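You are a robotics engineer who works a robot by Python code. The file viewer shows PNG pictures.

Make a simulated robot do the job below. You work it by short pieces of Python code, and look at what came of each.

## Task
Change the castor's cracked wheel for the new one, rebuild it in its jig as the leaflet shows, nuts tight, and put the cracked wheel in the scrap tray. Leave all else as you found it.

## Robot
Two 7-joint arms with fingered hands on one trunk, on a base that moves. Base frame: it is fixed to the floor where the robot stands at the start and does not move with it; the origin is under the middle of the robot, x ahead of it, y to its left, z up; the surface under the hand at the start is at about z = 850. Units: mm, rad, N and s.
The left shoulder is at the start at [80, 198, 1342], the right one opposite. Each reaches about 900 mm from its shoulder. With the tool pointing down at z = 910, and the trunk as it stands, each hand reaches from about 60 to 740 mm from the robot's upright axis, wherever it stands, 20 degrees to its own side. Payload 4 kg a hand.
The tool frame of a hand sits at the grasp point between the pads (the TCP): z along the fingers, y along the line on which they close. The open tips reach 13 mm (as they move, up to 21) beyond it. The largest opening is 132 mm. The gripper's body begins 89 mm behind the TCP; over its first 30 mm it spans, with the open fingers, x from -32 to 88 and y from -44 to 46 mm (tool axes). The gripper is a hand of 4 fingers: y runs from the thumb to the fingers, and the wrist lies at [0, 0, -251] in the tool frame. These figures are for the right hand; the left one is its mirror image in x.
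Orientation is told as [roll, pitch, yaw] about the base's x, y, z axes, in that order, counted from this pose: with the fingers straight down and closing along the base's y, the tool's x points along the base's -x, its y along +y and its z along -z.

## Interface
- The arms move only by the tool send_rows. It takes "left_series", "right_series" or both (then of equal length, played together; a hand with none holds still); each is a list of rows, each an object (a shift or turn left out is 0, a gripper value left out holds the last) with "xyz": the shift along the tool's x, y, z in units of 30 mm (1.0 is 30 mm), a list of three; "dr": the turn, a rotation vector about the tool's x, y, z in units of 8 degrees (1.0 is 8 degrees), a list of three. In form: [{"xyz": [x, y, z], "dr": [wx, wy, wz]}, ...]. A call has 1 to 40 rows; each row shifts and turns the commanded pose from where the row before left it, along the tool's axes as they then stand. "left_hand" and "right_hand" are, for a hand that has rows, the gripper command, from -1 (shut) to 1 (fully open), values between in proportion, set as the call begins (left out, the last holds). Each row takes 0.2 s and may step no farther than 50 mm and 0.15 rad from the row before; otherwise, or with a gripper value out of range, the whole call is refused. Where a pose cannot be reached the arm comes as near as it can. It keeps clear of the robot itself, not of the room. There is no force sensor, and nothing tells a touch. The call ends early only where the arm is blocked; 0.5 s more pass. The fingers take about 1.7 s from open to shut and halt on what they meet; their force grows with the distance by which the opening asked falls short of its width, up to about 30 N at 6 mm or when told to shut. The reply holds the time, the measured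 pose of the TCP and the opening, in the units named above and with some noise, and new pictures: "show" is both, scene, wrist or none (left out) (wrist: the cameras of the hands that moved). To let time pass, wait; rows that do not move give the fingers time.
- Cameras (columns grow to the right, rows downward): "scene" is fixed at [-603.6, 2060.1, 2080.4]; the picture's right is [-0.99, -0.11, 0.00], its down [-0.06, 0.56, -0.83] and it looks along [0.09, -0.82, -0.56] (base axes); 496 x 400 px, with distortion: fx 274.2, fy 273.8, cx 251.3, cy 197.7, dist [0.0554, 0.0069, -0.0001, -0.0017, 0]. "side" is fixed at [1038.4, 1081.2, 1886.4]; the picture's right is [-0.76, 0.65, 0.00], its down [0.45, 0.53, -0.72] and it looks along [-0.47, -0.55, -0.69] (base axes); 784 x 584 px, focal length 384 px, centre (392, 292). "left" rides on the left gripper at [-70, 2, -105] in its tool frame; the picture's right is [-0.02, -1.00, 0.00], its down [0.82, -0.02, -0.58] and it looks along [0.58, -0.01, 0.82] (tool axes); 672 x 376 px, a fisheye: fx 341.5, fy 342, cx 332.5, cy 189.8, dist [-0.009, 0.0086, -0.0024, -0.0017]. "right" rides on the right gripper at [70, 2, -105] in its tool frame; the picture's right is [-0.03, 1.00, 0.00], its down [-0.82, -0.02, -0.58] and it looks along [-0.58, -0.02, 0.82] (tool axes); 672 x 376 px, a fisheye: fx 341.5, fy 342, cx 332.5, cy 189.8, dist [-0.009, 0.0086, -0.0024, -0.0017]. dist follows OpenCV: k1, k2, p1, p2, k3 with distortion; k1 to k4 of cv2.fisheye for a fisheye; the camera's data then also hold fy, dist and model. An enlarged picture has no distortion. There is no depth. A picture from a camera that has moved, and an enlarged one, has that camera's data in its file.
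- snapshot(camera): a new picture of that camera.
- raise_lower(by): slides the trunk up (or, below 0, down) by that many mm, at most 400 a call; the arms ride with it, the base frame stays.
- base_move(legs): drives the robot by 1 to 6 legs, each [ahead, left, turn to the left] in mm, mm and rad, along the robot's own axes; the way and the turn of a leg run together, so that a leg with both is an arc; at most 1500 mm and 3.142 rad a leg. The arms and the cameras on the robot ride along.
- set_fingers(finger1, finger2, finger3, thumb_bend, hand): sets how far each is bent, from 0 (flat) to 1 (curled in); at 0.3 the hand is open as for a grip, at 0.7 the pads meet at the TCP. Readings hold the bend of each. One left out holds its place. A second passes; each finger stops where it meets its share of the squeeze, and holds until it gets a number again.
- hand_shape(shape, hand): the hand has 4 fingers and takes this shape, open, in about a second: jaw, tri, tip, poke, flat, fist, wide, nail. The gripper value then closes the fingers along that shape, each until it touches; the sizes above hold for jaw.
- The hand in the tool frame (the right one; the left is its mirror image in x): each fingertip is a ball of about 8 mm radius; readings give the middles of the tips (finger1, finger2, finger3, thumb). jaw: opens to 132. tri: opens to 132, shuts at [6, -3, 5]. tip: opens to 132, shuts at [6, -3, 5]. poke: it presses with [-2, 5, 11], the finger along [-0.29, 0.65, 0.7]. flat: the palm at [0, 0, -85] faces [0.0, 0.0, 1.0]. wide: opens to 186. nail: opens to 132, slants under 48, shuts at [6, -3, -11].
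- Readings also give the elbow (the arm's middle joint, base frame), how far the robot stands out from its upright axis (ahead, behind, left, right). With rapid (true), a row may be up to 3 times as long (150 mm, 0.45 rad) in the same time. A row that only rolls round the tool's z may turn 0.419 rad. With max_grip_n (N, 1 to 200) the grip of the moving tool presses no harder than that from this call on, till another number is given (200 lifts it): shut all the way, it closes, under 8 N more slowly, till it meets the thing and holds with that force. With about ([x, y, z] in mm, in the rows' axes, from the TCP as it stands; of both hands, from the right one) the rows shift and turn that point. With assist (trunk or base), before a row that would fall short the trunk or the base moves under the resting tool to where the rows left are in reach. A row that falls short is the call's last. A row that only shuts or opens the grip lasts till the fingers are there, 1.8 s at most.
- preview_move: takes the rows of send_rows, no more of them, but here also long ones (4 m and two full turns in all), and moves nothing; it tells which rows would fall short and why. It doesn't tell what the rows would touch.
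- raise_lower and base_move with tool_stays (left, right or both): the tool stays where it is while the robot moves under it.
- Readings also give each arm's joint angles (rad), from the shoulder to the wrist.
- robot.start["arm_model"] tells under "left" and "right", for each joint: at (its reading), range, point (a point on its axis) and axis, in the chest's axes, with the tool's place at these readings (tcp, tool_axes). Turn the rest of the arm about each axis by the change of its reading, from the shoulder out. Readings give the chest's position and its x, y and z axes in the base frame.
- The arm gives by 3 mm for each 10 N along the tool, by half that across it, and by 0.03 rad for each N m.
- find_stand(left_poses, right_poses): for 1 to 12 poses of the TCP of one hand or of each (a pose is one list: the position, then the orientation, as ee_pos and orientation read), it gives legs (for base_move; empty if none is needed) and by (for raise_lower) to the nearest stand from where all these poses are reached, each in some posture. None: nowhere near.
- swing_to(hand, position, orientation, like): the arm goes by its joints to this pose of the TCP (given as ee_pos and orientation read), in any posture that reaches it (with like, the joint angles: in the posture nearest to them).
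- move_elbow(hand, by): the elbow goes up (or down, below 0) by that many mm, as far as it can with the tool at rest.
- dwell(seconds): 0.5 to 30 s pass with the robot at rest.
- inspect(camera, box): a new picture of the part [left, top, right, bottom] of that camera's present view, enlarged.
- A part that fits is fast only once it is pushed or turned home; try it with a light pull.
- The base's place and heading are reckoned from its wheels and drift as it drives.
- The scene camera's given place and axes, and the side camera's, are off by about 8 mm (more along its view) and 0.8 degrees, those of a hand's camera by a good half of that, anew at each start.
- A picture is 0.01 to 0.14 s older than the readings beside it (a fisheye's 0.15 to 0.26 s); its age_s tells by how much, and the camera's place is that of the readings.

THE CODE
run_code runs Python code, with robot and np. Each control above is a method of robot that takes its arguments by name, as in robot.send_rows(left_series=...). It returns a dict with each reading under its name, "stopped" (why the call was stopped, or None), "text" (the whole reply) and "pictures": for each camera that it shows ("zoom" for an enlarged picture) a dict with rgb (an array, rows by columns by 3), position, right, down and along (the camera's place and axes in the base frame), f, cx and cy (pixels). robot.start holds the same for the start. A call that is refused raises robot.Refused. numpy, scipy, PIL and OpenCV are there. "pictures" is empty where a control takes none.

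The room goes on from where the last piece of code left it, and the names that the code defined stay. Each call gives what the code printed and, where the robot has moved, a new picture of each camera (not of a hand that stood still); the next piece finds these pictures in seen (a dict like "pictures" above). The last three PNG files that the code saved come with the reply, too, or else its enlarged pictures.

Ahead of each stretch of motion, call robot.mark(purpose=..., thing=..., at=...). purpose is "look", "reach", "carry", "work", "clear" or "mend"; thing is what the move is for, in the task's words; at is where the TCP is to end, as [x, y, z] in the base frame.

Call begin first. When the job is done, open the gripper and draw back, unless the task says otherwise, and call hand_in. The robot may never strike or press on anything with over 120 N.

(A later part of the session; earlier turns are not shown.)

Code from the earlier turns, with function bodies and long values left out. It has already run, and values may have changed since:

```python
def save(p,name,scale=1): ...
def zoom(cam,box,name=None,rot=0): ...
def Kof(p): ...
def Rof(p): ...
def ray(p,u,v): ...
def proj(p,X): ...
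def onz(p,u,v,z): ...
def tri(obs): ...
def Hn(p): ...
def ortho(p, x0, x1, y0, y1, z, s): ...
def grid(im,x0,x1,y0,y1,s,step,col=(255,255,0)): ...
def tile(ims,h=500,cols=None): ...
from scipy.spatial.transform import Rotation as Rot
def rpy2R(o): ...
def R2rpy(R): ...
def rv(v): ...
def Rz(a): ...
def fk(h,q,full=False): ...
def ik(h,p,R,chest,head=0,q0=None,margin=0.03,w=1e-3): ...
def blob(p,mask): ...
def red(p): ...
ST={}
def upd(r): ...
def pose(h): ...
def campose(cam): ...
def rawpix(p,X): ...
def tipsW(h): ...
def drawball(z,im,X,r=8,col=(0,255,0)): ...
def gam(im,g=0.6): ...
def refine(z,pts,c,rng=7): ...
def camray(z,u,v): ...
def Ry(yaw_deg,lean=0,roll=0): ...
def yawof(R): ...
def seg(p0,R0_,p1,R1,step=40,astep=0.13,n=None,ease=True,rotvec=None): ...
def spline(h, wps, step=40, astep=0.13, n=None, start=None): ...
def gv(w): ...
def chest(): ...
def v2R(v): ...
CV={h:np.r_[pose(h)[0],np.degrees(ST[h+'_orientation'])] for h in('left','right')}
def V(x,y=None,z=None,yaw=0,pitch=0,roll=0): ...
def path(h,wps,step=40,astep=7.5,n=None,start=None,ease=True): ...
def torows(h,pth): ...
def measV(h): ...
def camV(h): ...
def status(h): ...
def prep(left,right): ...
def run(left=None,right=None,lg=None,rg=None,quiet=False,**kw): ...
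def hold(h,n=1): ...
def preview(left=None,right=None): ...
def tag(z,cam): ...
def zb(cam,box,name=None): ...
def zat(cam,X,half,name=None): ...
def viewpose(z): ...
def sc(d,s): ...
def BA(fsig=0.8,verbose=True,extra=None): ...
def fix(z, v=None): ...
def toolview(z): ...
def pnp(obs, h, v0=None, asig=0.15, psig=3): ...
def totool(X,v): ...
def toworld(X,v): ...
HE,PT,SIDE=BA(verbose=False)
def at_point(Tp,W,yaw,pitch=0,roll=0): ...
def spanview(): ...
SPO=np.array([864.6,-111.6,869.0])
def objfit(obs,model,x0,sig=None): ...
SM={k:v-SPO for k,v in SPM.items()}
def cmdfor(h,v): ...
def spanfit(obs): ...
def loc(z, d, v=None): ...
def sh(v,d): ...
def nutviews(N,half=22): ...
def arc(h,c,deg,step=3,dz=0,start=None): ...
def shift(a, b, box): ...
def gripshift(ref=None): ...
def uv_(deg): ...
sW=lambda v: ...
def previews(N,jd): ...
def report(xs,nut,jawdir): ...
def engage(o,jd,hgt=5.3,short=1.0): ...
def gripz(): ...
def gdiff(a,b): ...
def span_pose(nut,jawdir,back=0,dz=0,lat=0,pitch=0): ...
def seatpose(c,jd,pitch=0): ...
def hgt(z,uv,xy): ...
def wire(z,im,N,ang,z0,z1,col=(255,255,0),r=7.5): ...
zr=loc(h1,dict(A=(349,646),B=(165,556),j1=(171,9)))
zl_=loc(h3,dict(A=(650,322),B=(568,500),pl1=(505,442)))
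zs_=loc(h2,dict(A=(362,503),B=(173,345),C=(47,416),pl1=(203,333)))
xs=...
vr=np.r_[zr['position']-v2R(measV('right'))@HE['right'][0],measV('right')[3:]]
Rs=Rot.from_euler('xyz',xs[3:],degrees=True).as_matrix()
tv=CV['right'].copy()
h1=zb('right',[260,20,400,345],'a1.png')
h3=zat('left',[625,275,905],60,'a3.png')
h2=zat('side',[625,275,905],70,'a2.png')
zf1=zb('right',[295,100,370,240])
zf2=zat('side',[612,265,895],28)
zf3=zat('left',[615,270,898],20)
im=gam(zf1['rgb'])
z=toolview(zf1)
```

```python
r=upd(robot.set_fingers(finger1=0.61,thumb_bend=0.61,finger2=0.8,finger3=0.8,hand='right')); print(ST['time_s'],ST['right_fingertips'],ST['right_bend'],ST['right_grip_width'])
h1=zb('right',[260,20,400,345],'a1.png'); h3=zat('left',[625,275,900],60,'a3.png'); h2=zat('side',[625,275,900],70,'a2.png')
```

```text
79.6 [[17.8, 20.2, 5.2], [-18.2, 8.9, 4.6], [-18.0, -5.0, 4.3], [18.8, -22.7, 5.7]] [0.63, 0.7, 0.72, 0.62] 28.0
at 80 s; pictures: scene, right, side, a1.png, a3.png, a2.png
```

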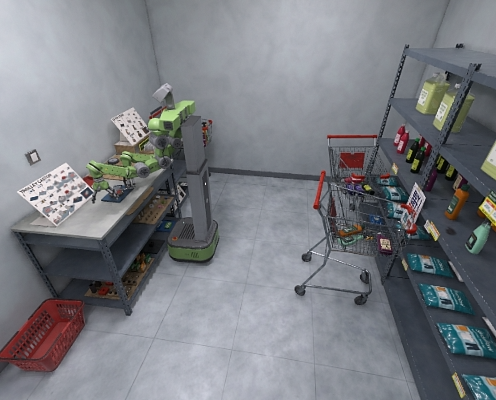

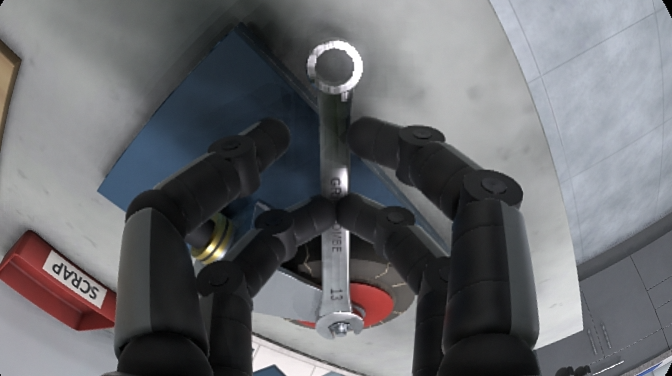

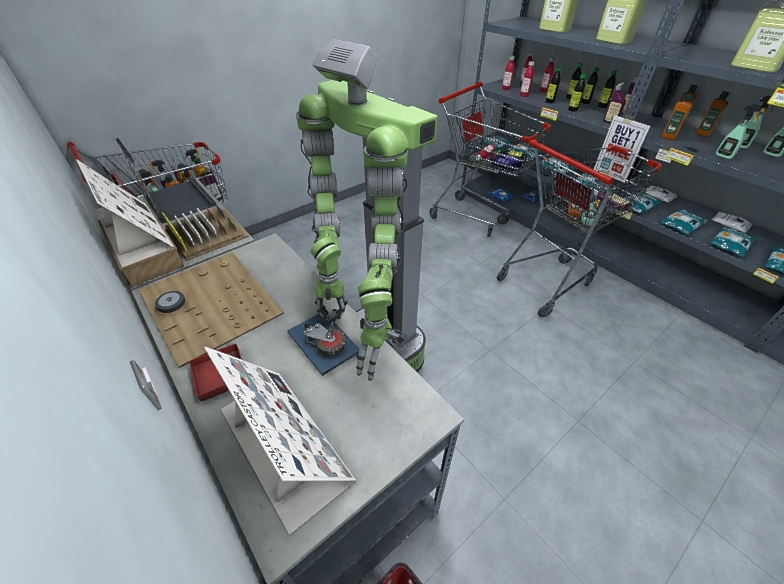

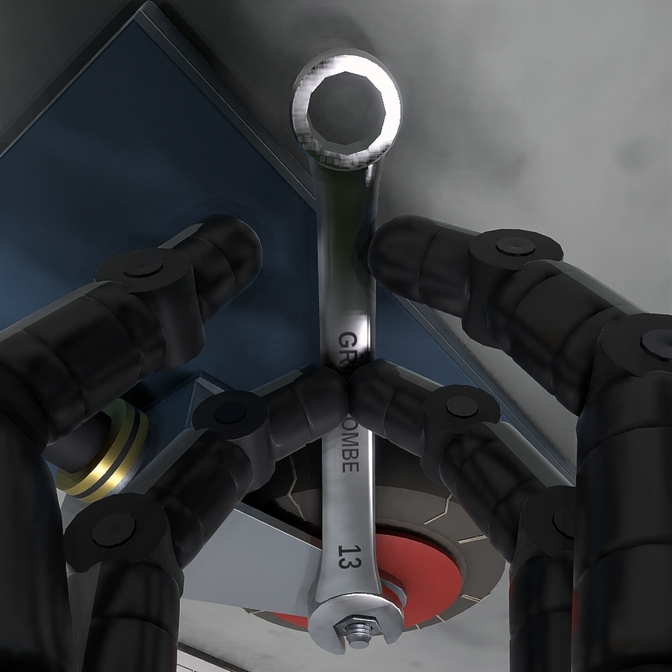

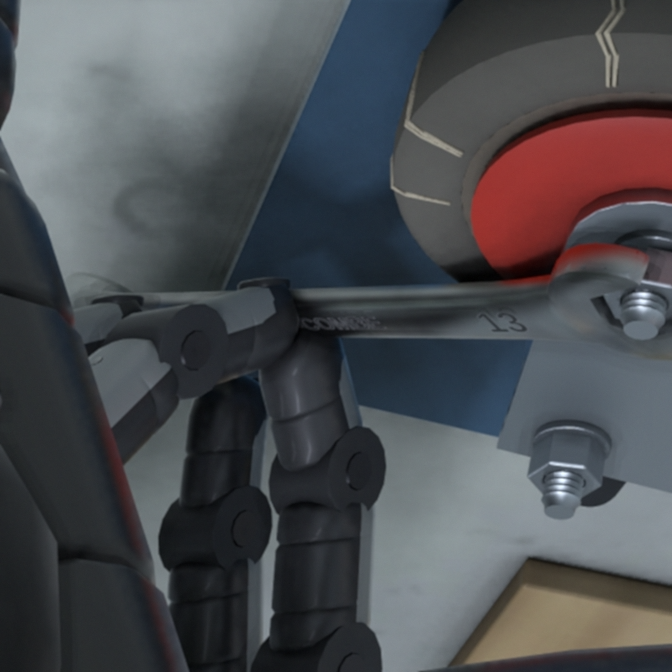

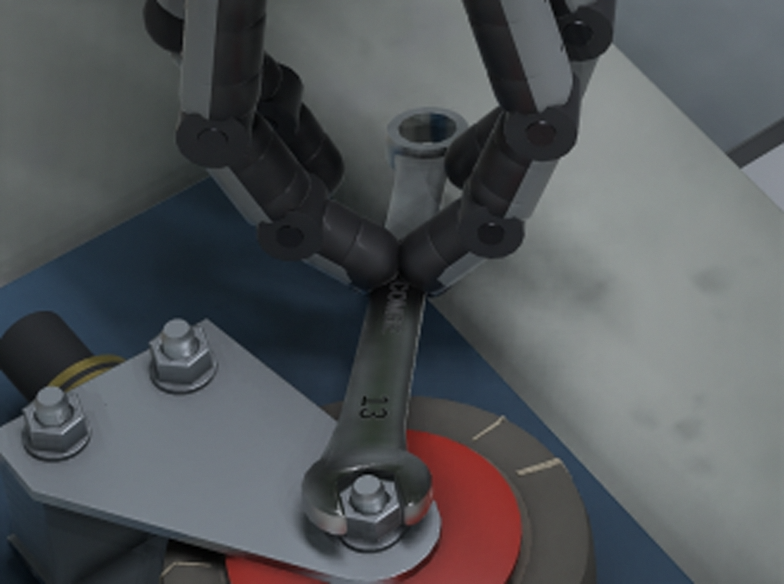

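```python
run(right=hold('right'),rg=gv(28))
h1=zb('right',[260,20,400,345],'a1.png'); h3=zat('left',[625,275,897],60,'a3.png'); h2=zat('side',[625,275,897],70,'a2.png'); print(ST['right_fingertips'])
```

```text
80.9 r cmd [602.8 253.  898.6  -1.   -8.   51.3] err [-3.85 -0.56  1.03 -0.15 -0.12  0.11] camerr [-1.13 -2.09  0.8   0.   -0.08 -0.  ] w 23.3 q [-1.0, 0.382, 0.436, 1.189, 2.215, 2.375, 0.768] chestz 1296.5
[[17.6, 22.4, 4.7], [-17.9, 15.5, 5.2], [-17.2, -11.6, 4.7], [18.8, -22.7, 5.7]]
at 81 s; pictures: scene, right, side, a1.png, a3.png, a2.png
```

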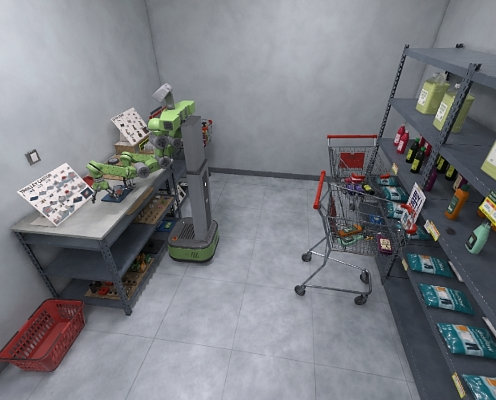

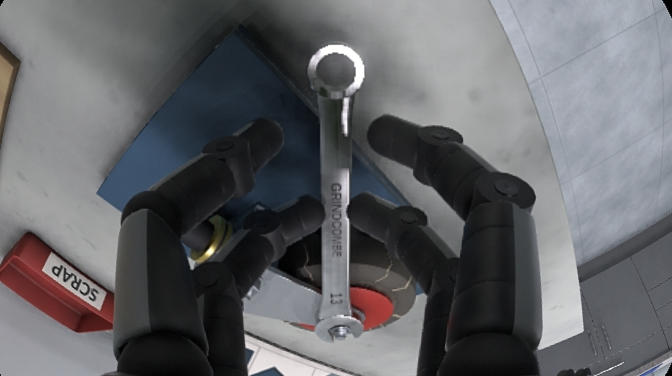

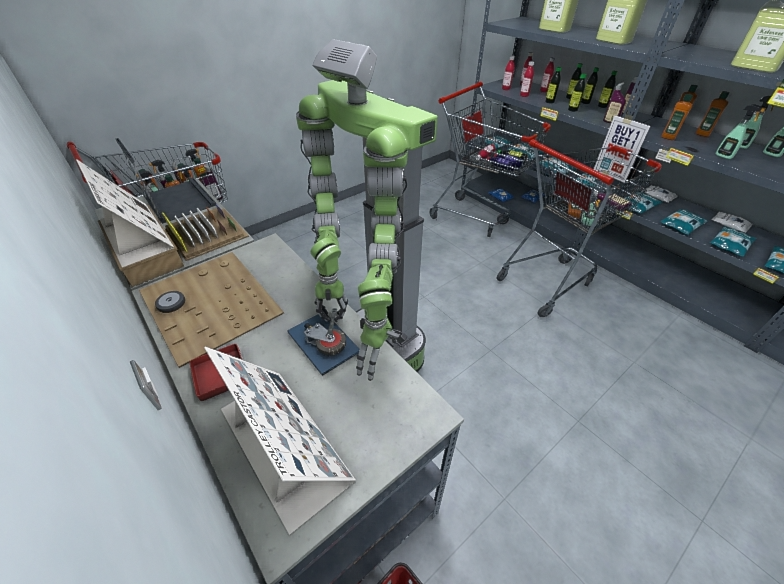

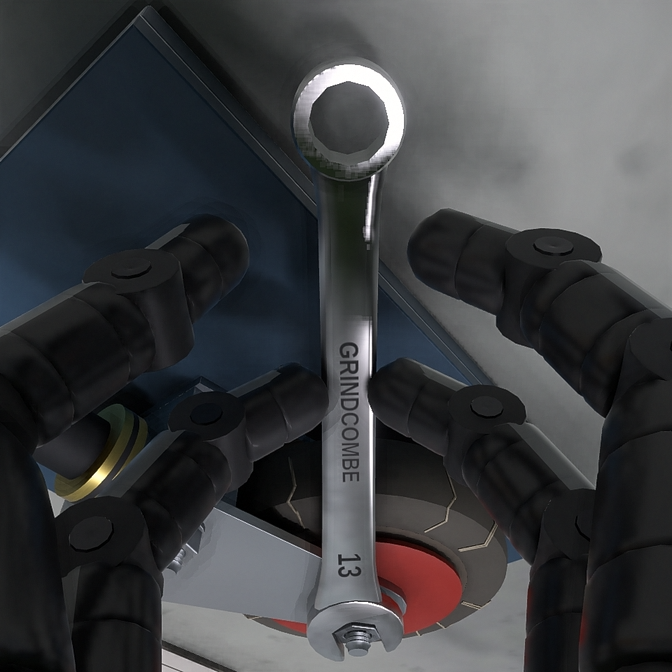

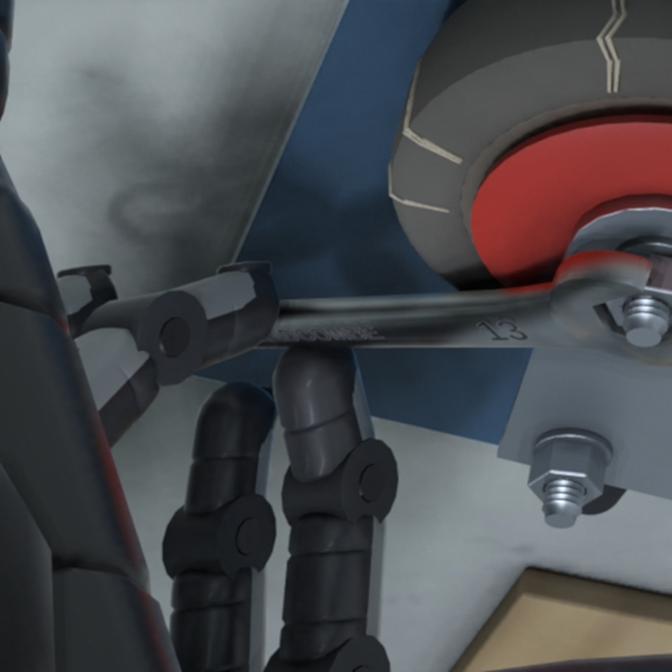

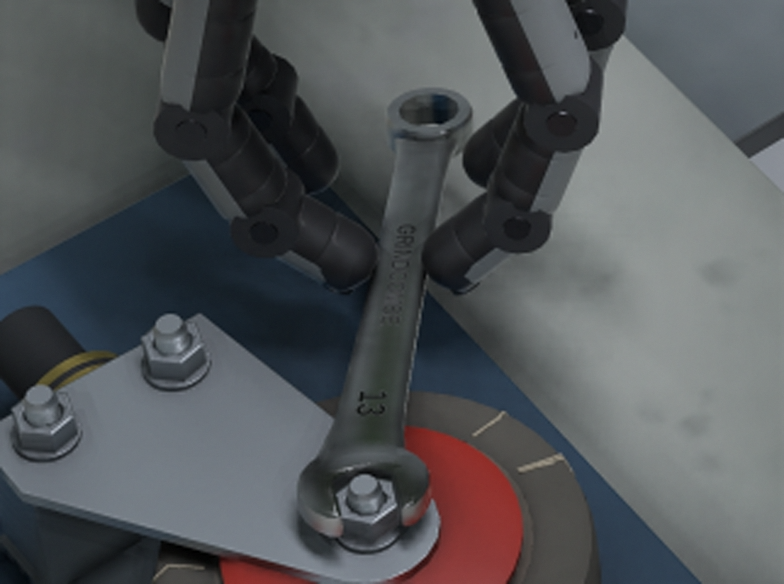

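```python
vs_=spanfit([(h1,dict(ring=(349,121),G=(349,350),E=(351,478),t13=(349,565),tipA=(342,659),tipB=(390,653)))])
def mat(v): T=np.eye(4);T[:3,:3]=v2R(v);T[:3,3]=v[:3];return T
def unmat(T,like):
    v=np.r_[T[:3,3],np.degrees(R2rpy(T[:3,:3]))];v[5]+=360*np.round((like[5]-v[5])/360);return v
want=np.array([908.5,-111.7,869.0+1.0,vs_[3]*0.5,0,-0.1])   # tool pose in the spanner's frame: ball centres 4 mm under the mid-plane
tv=unmat(mat(CV['right'])@np.linalg.inv(mat(vs_))@mat(want),CV['right']); print(tv.round(1),CV['right'].round(1))
run(right=hold('right',2)+path('right',[tv],step=3,astep=2)); print(ST['right_fingertips'])
h1=zb('right',[260,20,400,345],'a1.png'); h3=zat('left',[620,270,893],45,'a3.png')
```

```text
pnp [ 908.38 -114.46  877.14   -0.27    4.42    0.95] d [ 305.63 -367.42  -21.43    0.73   12.44  -50.39] res 0.105
rear handle top in tool [17.43  3.09  7.39]
front handle top in tool [-18.46   2.48   4.62]
[601.7 256.  891.6  -0.6 -12.5  50.3] [602.8 253.  898.6  -1.   -8.   51.3]
82.5 r cmd [601.7 256.  891.6  -0.6 -12.5  50.3] err [-3.34 -0.46  1.31 -0.1   0.19  0.15] camerr [-2.5  -0.52  1.12 -0.05  0.12  0.13] w 23.0 q [-1.009, 0.335, 0.408, 1.276, 2.283, 2.269, 0.862] chestz 1296.6
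[[17.6, 20.5, 4.6], [-17.9, 15.5, 5.2], [-17.9, -10.0, 3.9], [18.8, -22.7, 5.7]]
at 83 s; pictures: scene, right, side, a1.png, a3.png
```

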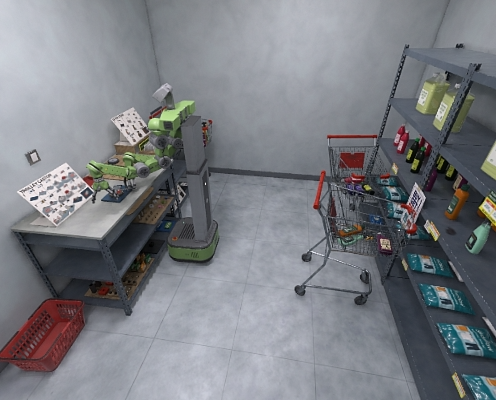

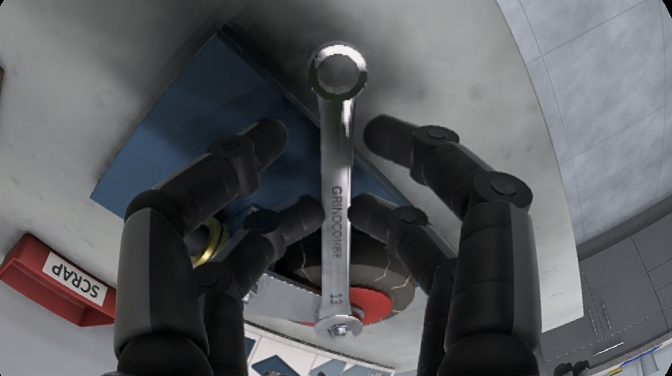

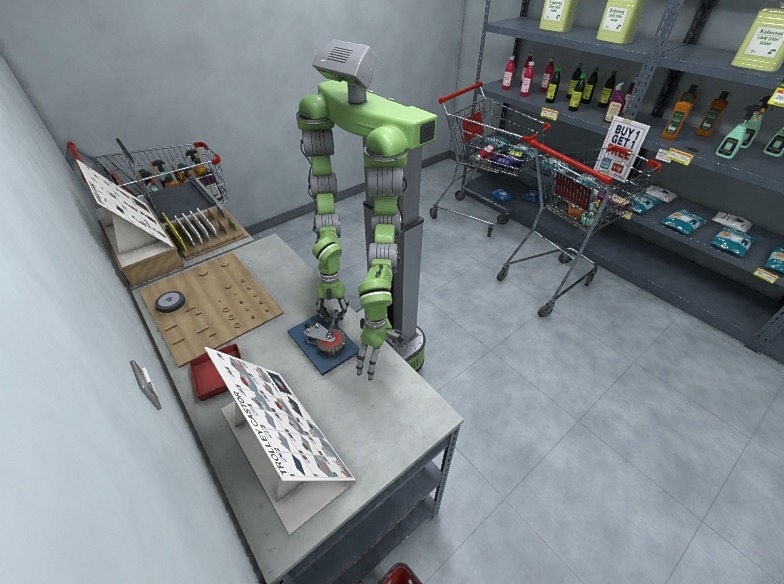

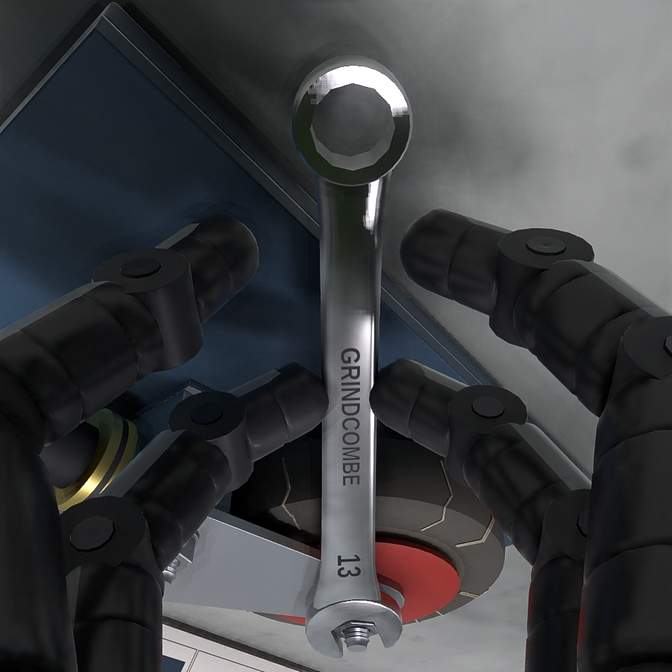

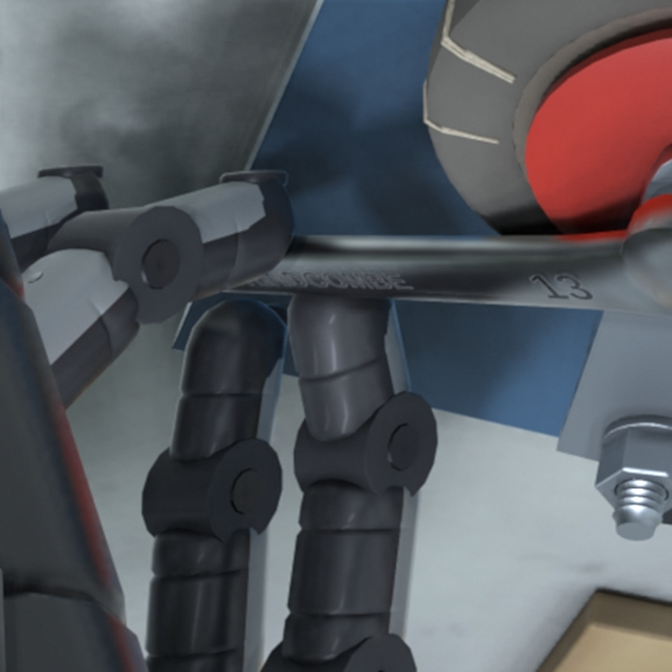

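```python
vs_=spanfit([(h1,dict(ring=(352,128),G=(350,356),E=(351,481),t13=(348,566),tipA=(340,657),tipB=(388,651)))])
run(right=hold('right',2),rg=gv(34)); print(ST['right_fingertips'],ST['right_bend'])
h1=zb('right',[260,20,400,345],'a1.png'); h3=zat('left',[620,270,893],45,'a3.png')
```

```text
pnp [ 907.57 -114.75  875.76    0.22    3.2     1.37] d [ 305.83 -370.71  -15.83    0.87   15.66  -48.95] res 0.15
rear handle top in tool [17.63  3.46  5.67]
front handle top in tool [-18.3    2.6    3.65]
83.5 r cmd [601.7 256.  891.6  -0.6 -12.5  50.3] err [-3.24 -0.26  0.81 -0.1   0.19  0.15] camerr [-2.39 -0.29  0.6  -0.06  0.2   0.16] w 33.1 q [-1.007, 0.335, 0.408, 1.276, 2.283, 2.269, 0.862] chestz 1296.6
[[18.2, 24.2, 4.7], [-18.1, 24.6, 6.1], [-17.9, -26.0, 5.8], [18.3, -24.9, 5.9]] [0.6, 0.6, 0.59, 0.6]
at 84 s; pictures: scene, right, side, a1.png, a3.png
```

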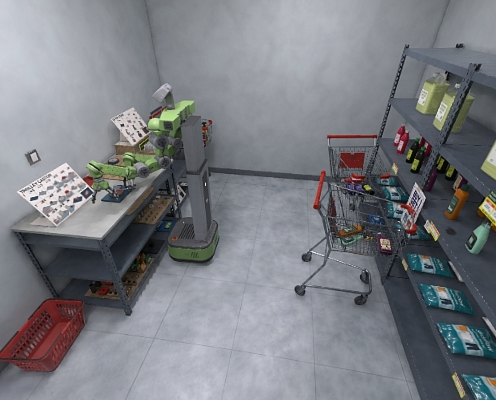

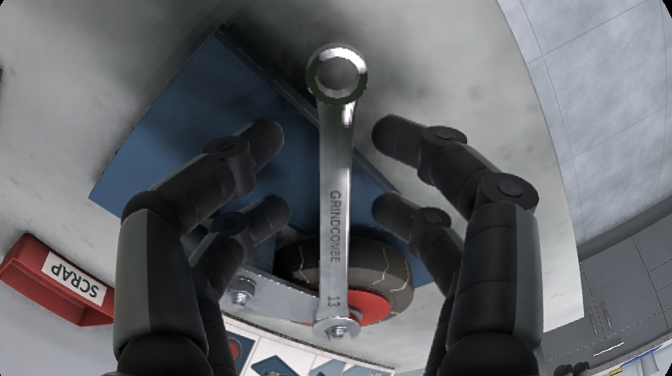

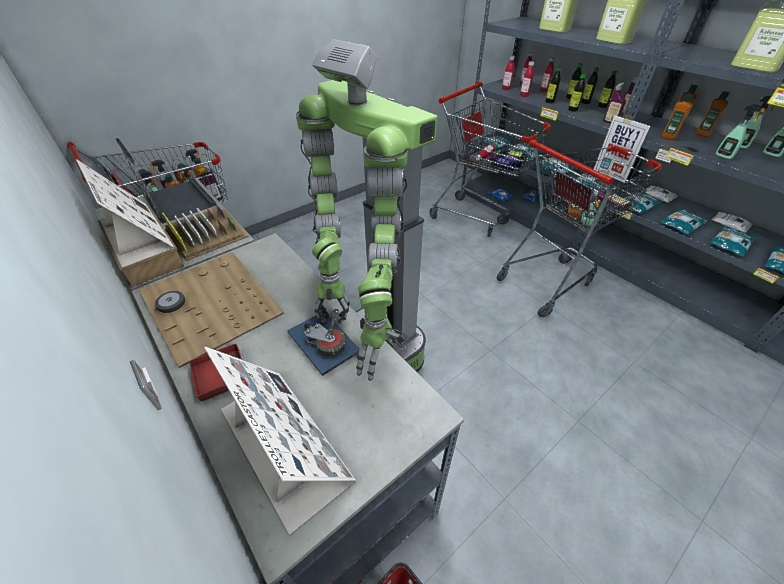

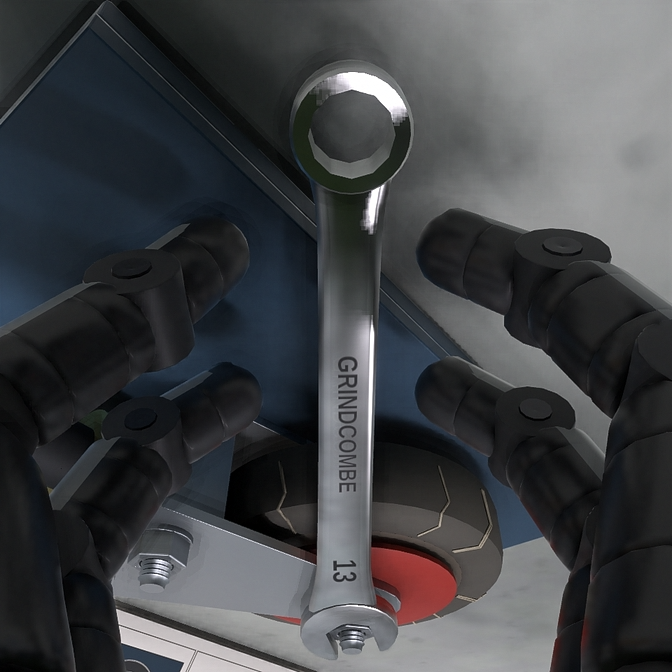

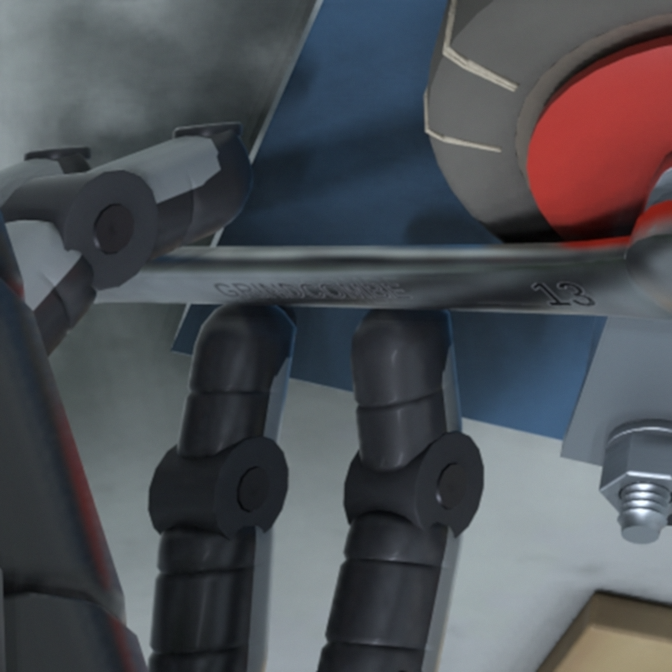

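```python
vs_=spanfit([(h1,dict(ring=(351,133),G=(347,364),E=(347,488),t13=(344,571),tipA=(335,660),tipB=(382,655)))])
want=np.array([908.5,-111.7,869.0+1.0,vs_[3]*0.5,0,-0.1])
tv=unmat(mat(CV['right'])@np.linalg.inv(mat(vs_))@mat(want),CV['right']); print(tv.round(1),CV['right'].round(1))
run(right=path('right',[tv],step=3,astep=2)); print(ST['right_fingertips'])
h1=zb('right',[260,20,400,345],'a1.png'); h3=zat('left',[620,270,890],45,'a3.png')
```

```text
pnp [ 907.65 -114.12  872.45   -0.54    2.16    1.87] d [ 305.91 -370.08  -19.14    0.11   14.61  -48.45] res 0.33
rear handle top in tool [17.85  3.02  2.  ]
front handle top in tool [-18.11   1.83   0.65]
[600.9 258.6 889.5   0.1 -14.6  48.3] [601.7 256.  891.6  -0.6 -12.5  50.3]
84.4 r cmd [600.9 258.6 889.5   0.1 -14.6  48.3] err [-3.47 -0.85  0.65  0.03  0.05  0.3 ] camerr [-3.21 -0.44  0.92 -0.03  0.04  0.19] w 33.1 q [-1.012, 0.314, 0.393, 1.319, 2.318, 2.213, 0.937] chestz 1296.6
[[18.2, 24.2, 4.7], [-18.1, 24.6, 6.1], [-18.0, -24.8, 4.1], [18.3, -24.9, 5.9]]
at 84 s; pictures: scene, side, a1.png, a3.png
```

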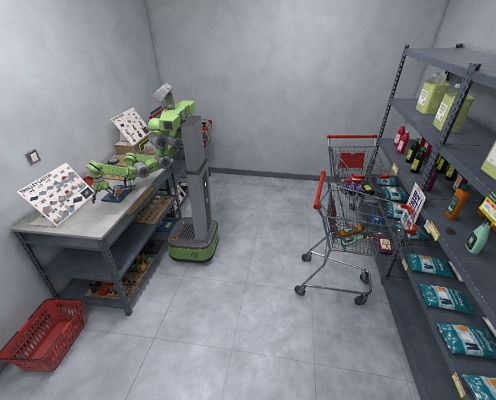

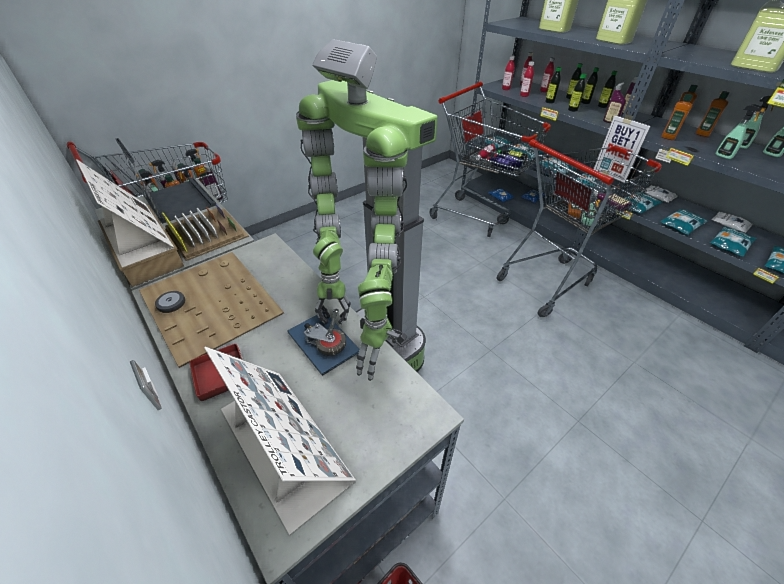

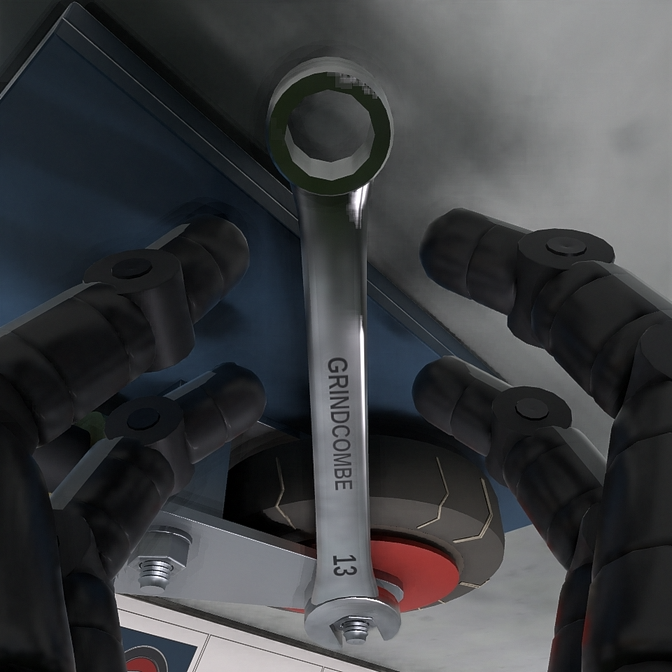

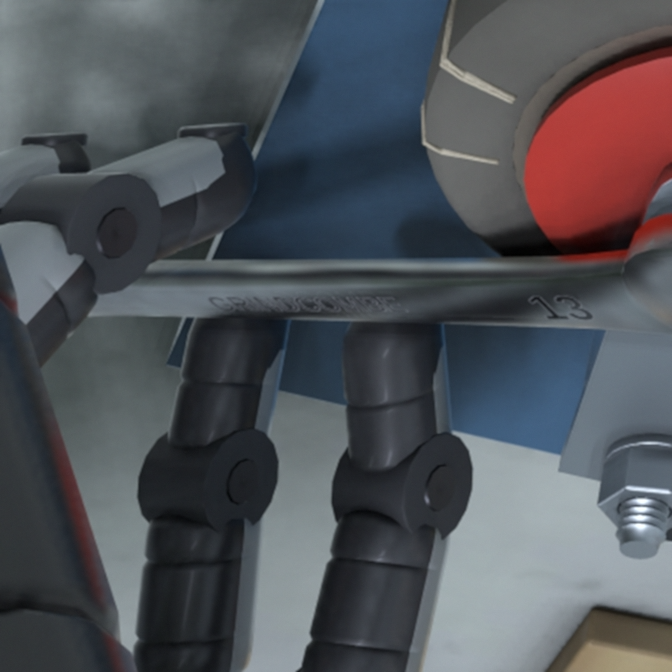

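```python
vs_=spanfit([(h1,dict(ring=(330,134),G=(337,365),E=(344,485),t13=(345,565),tipA=(339,650),tipB=(386,641)))])
run(right=hold('right',3),rg=-1,max_grip_n=22); print(ST['right_fingertips'],ST['right_bend'])
h1=zb('right',[260,20,400,345],'a1.png'); h3=zat('left',[620,270,890],45,'a3.png')
```

```text
pnp [ 908.45 -111.85  870.76    3.64   -0.15    0.08] d [ 307.58 -370.5   -18.7     3.5    14.46  -48.21] res 0.405
rear handle top in tool [18.    0.2  -0.38]
front handle top in tool [-18.     0.14  -0.29]
86.5 r cmd [600.9 258.6 889.5   0.1 -14.6  48.3] err [-3.47 -0.05 -0.95  0.03  0.05  0.3 ] camerr [-1.19  0.46 -0.85  0.04  0.02  0.19] w 3.3 q [-1.012, 0.311, 0.391, 1.321, 2.32, 2.21, 0.939] chestz 1296.5
[[17.6, 8.5, 4.4], [-17.6, 3.2, 2.1], [-17.9, -2.7, 2.4], [18.7, -4.2, 2.7]] [0.71, 0.73, 0.73, 0.71]
at 87 s; pictures: scene, right, side, a1.png, a3.png
```

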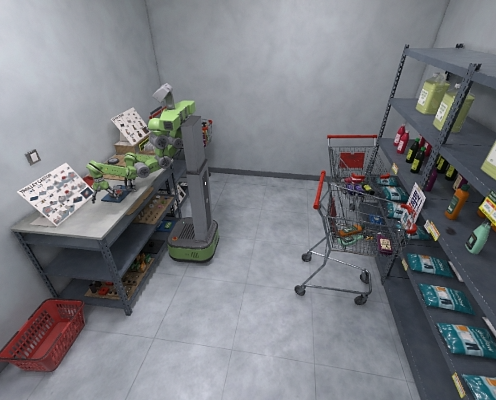

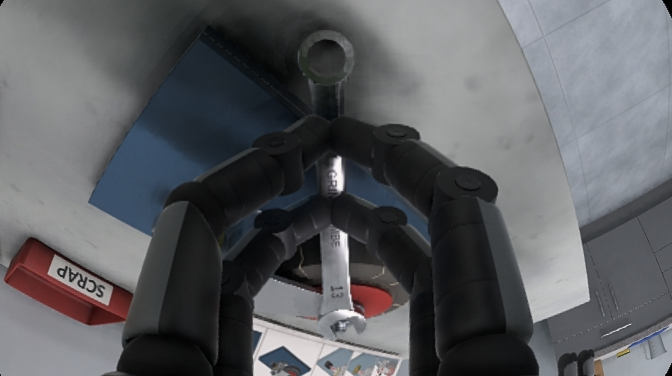

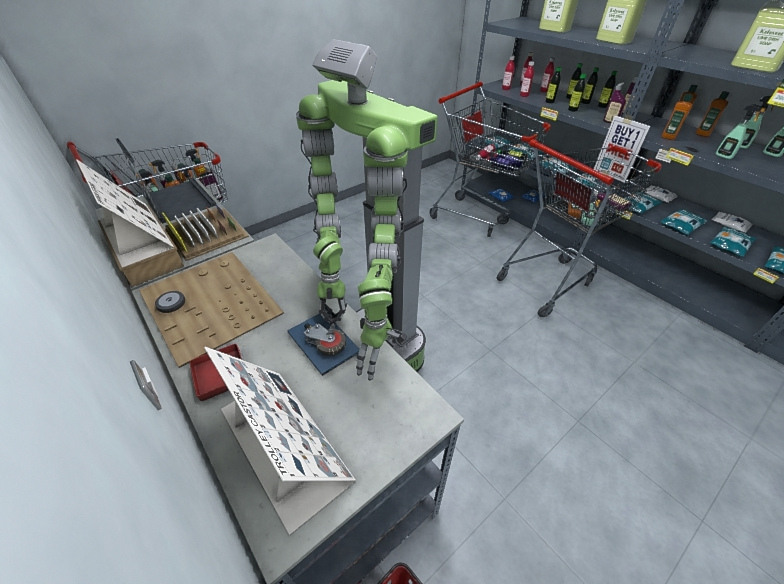

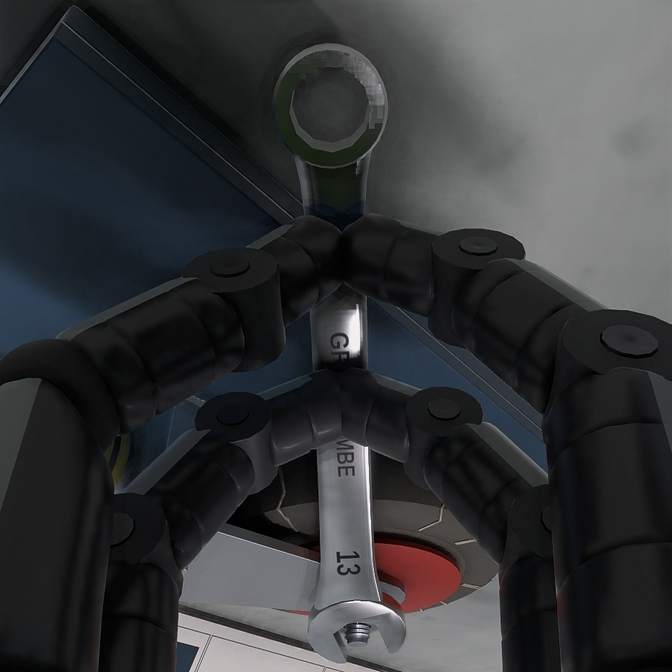

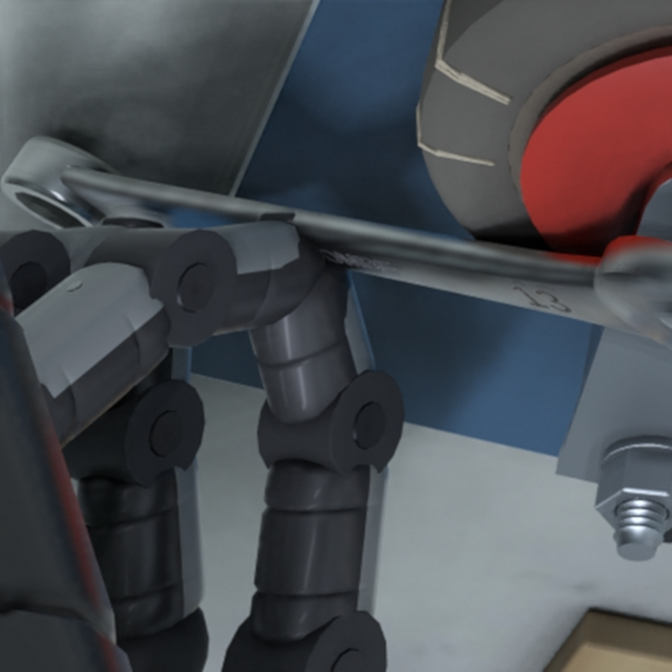

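```python
vs_=spanfit([(h1,dict(ring=(330,104),G=(339,340),E=(346,471),t13=(348,563),tipA=(343,663),tipB=(392,657)))])
va=(CV['right']+np.r_[-2,-.5,.3,0,0,.2])
Tw=mat(va)@np.linalg.inv(mat(vs_))
for s in (0,26,44,62,100,117,150): print(s,(Tw@np.r_[SPO+[s,0,0],1])[:3].round(1))
print(np.degrees(Rot.from_matrix(Tw[:3,:3]).as_euler('xyz')))
h2=zat('side',[625,275,890],70,'a2.png'); h3=zat('left',[630,285,890],70,'a3.png'); h4=zat('scene',[625,275,890],130,'a1.png')
```

```text
pnp [ 911.04 -112.01  878.03   -1.96    6.29   -0.58] d [ 310.17 -370.66  -11.43   -2.1    20.89  -48.87] res 0.315
rear handle top in tool [17.14  0.43  8.85]
front handle top in tool [-18.65   0.66   4.89]
0 [571.9 228.4 864.8]
26 [587.9 246.7 874. ]
44 [598.9 259.3 880.5]
62 [610.  272.  886.9]
100 [633.4 298.7 900.5]
117 [643.8 310.7 906.5]
150 [664.1 333.9 918.3]
[  1.95403348 -20.90857293  48.86244757]
at 88 s; pictures: a2.png, a3.png, a1.png
```

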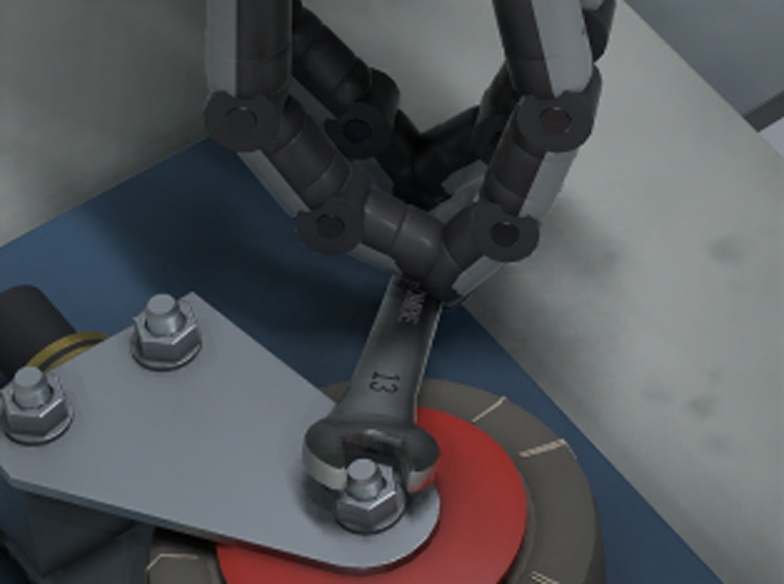

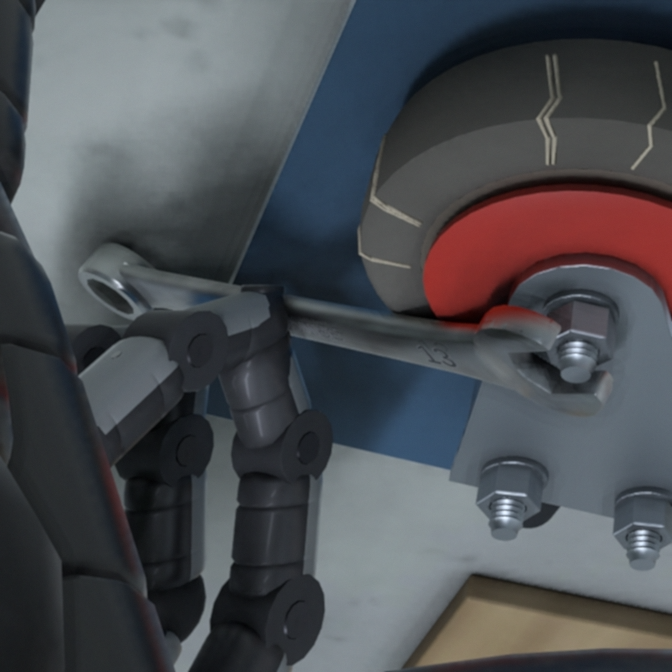

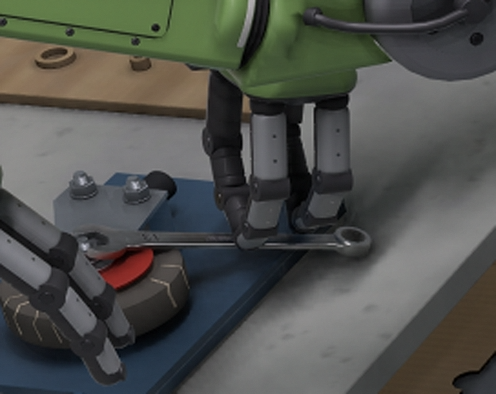

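```python
h1=zb('right',[260,20,400,345],'a1.png')
preview(right=hold('right'))
zf2=zat('side',[610,272,885],28); zf3=zat('left',[606,268,882],22); zf4=zat('scene',[606,268,882],45)
save(tile([gam(zf2['rgb'][:,100:684]),gam(zf3['rgb']),gam(zf4['rgb'][:,50:444])],640),'a2.png')
```

```text
every row is in reach
right fingertips at the last pose, as now bent (base frame): [[588.0, 245.0, 884.0], [606.0, 277.0, 888.0], [609.0, 273.0, 894.0], [591.0, 243.0, 880.0]]
at 88 s; pictures: scene, side, a1.png, a2.png
```

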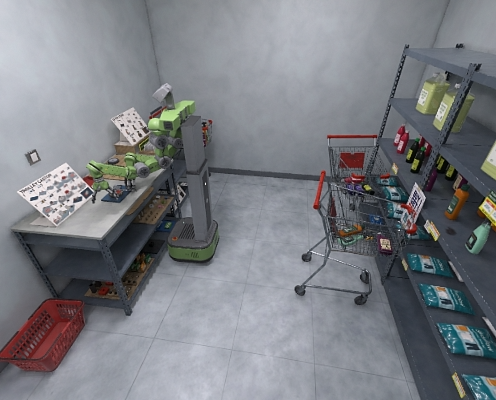

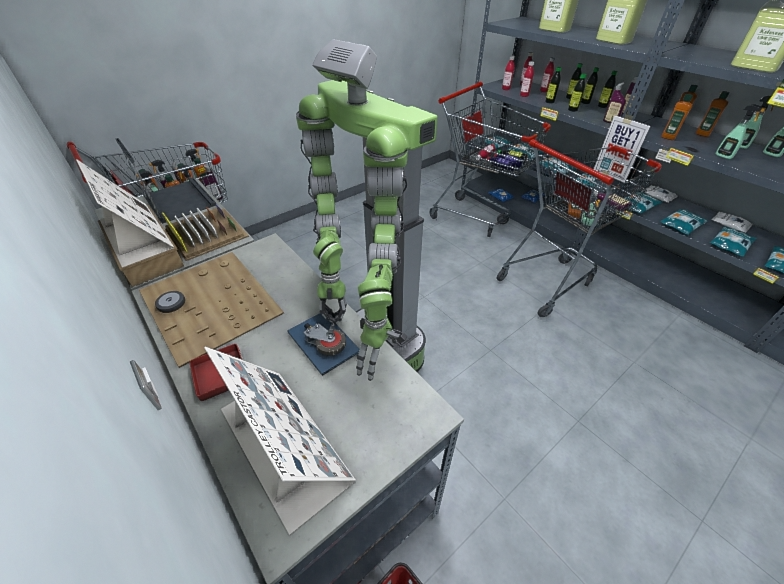

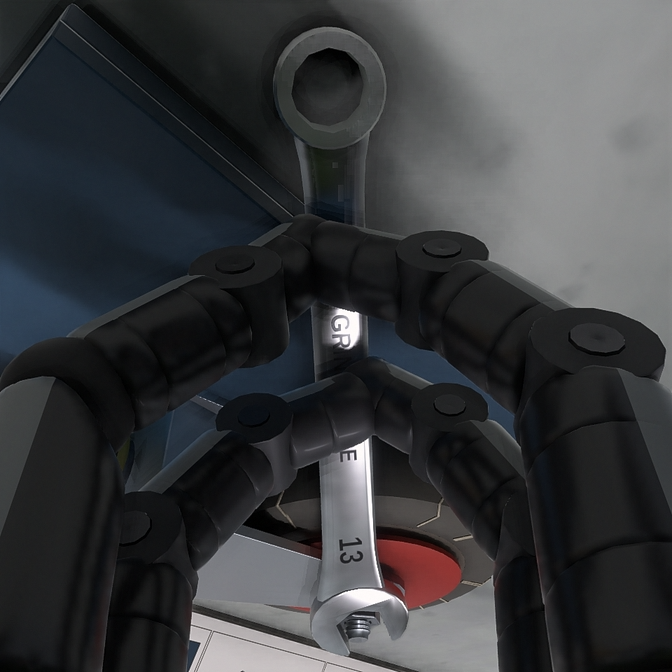

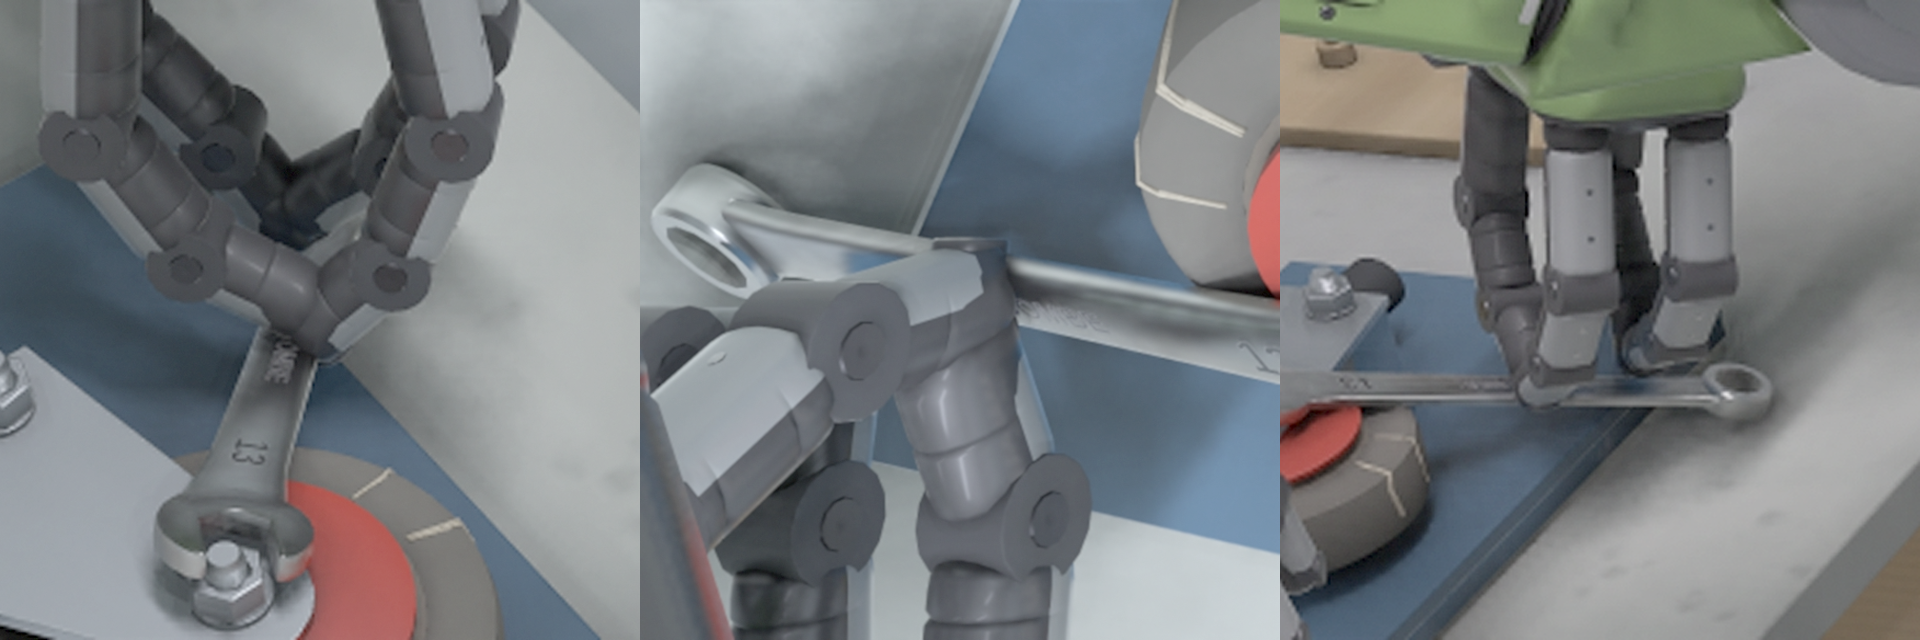

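```python
tv=CV['right'].copy(); tv[2]+=6
run(right=hold('right',2)+path('right',[tv],step=3)+[tv]*2,rg=gv(30)); print(ST['right_fingertips'])
h1=zb('right',[260,5,400,345],'a1.png'); h2=zat('side',[620,270,885],80,'a2.png'); h3=zat('left',[620,275,885],70,'a3.png')
```

```text
90.5 r cmd [600.9 258.6 895.5   0.1 -14.6  48.3] err [-3.37 -0.15  0.35 -0.02 -0.18 -0.05] camerr [-1.46 -0.51 -0.23 -0.09 -0.23  0.02] w 30.1 q [-1.014, 0.309, 0.405, 1.325, 2.306, 2.229, 0.929] chestz 1296.6
[[18.2, 23.6, 5.3], [-18.1, 23.7, 4.8], [-18.2, -22.4, 5.3], [17.5, -22.2, 4.6]]
at 91 s; pictures: scene, right, side, a1.png, a2.png, a3.png
```

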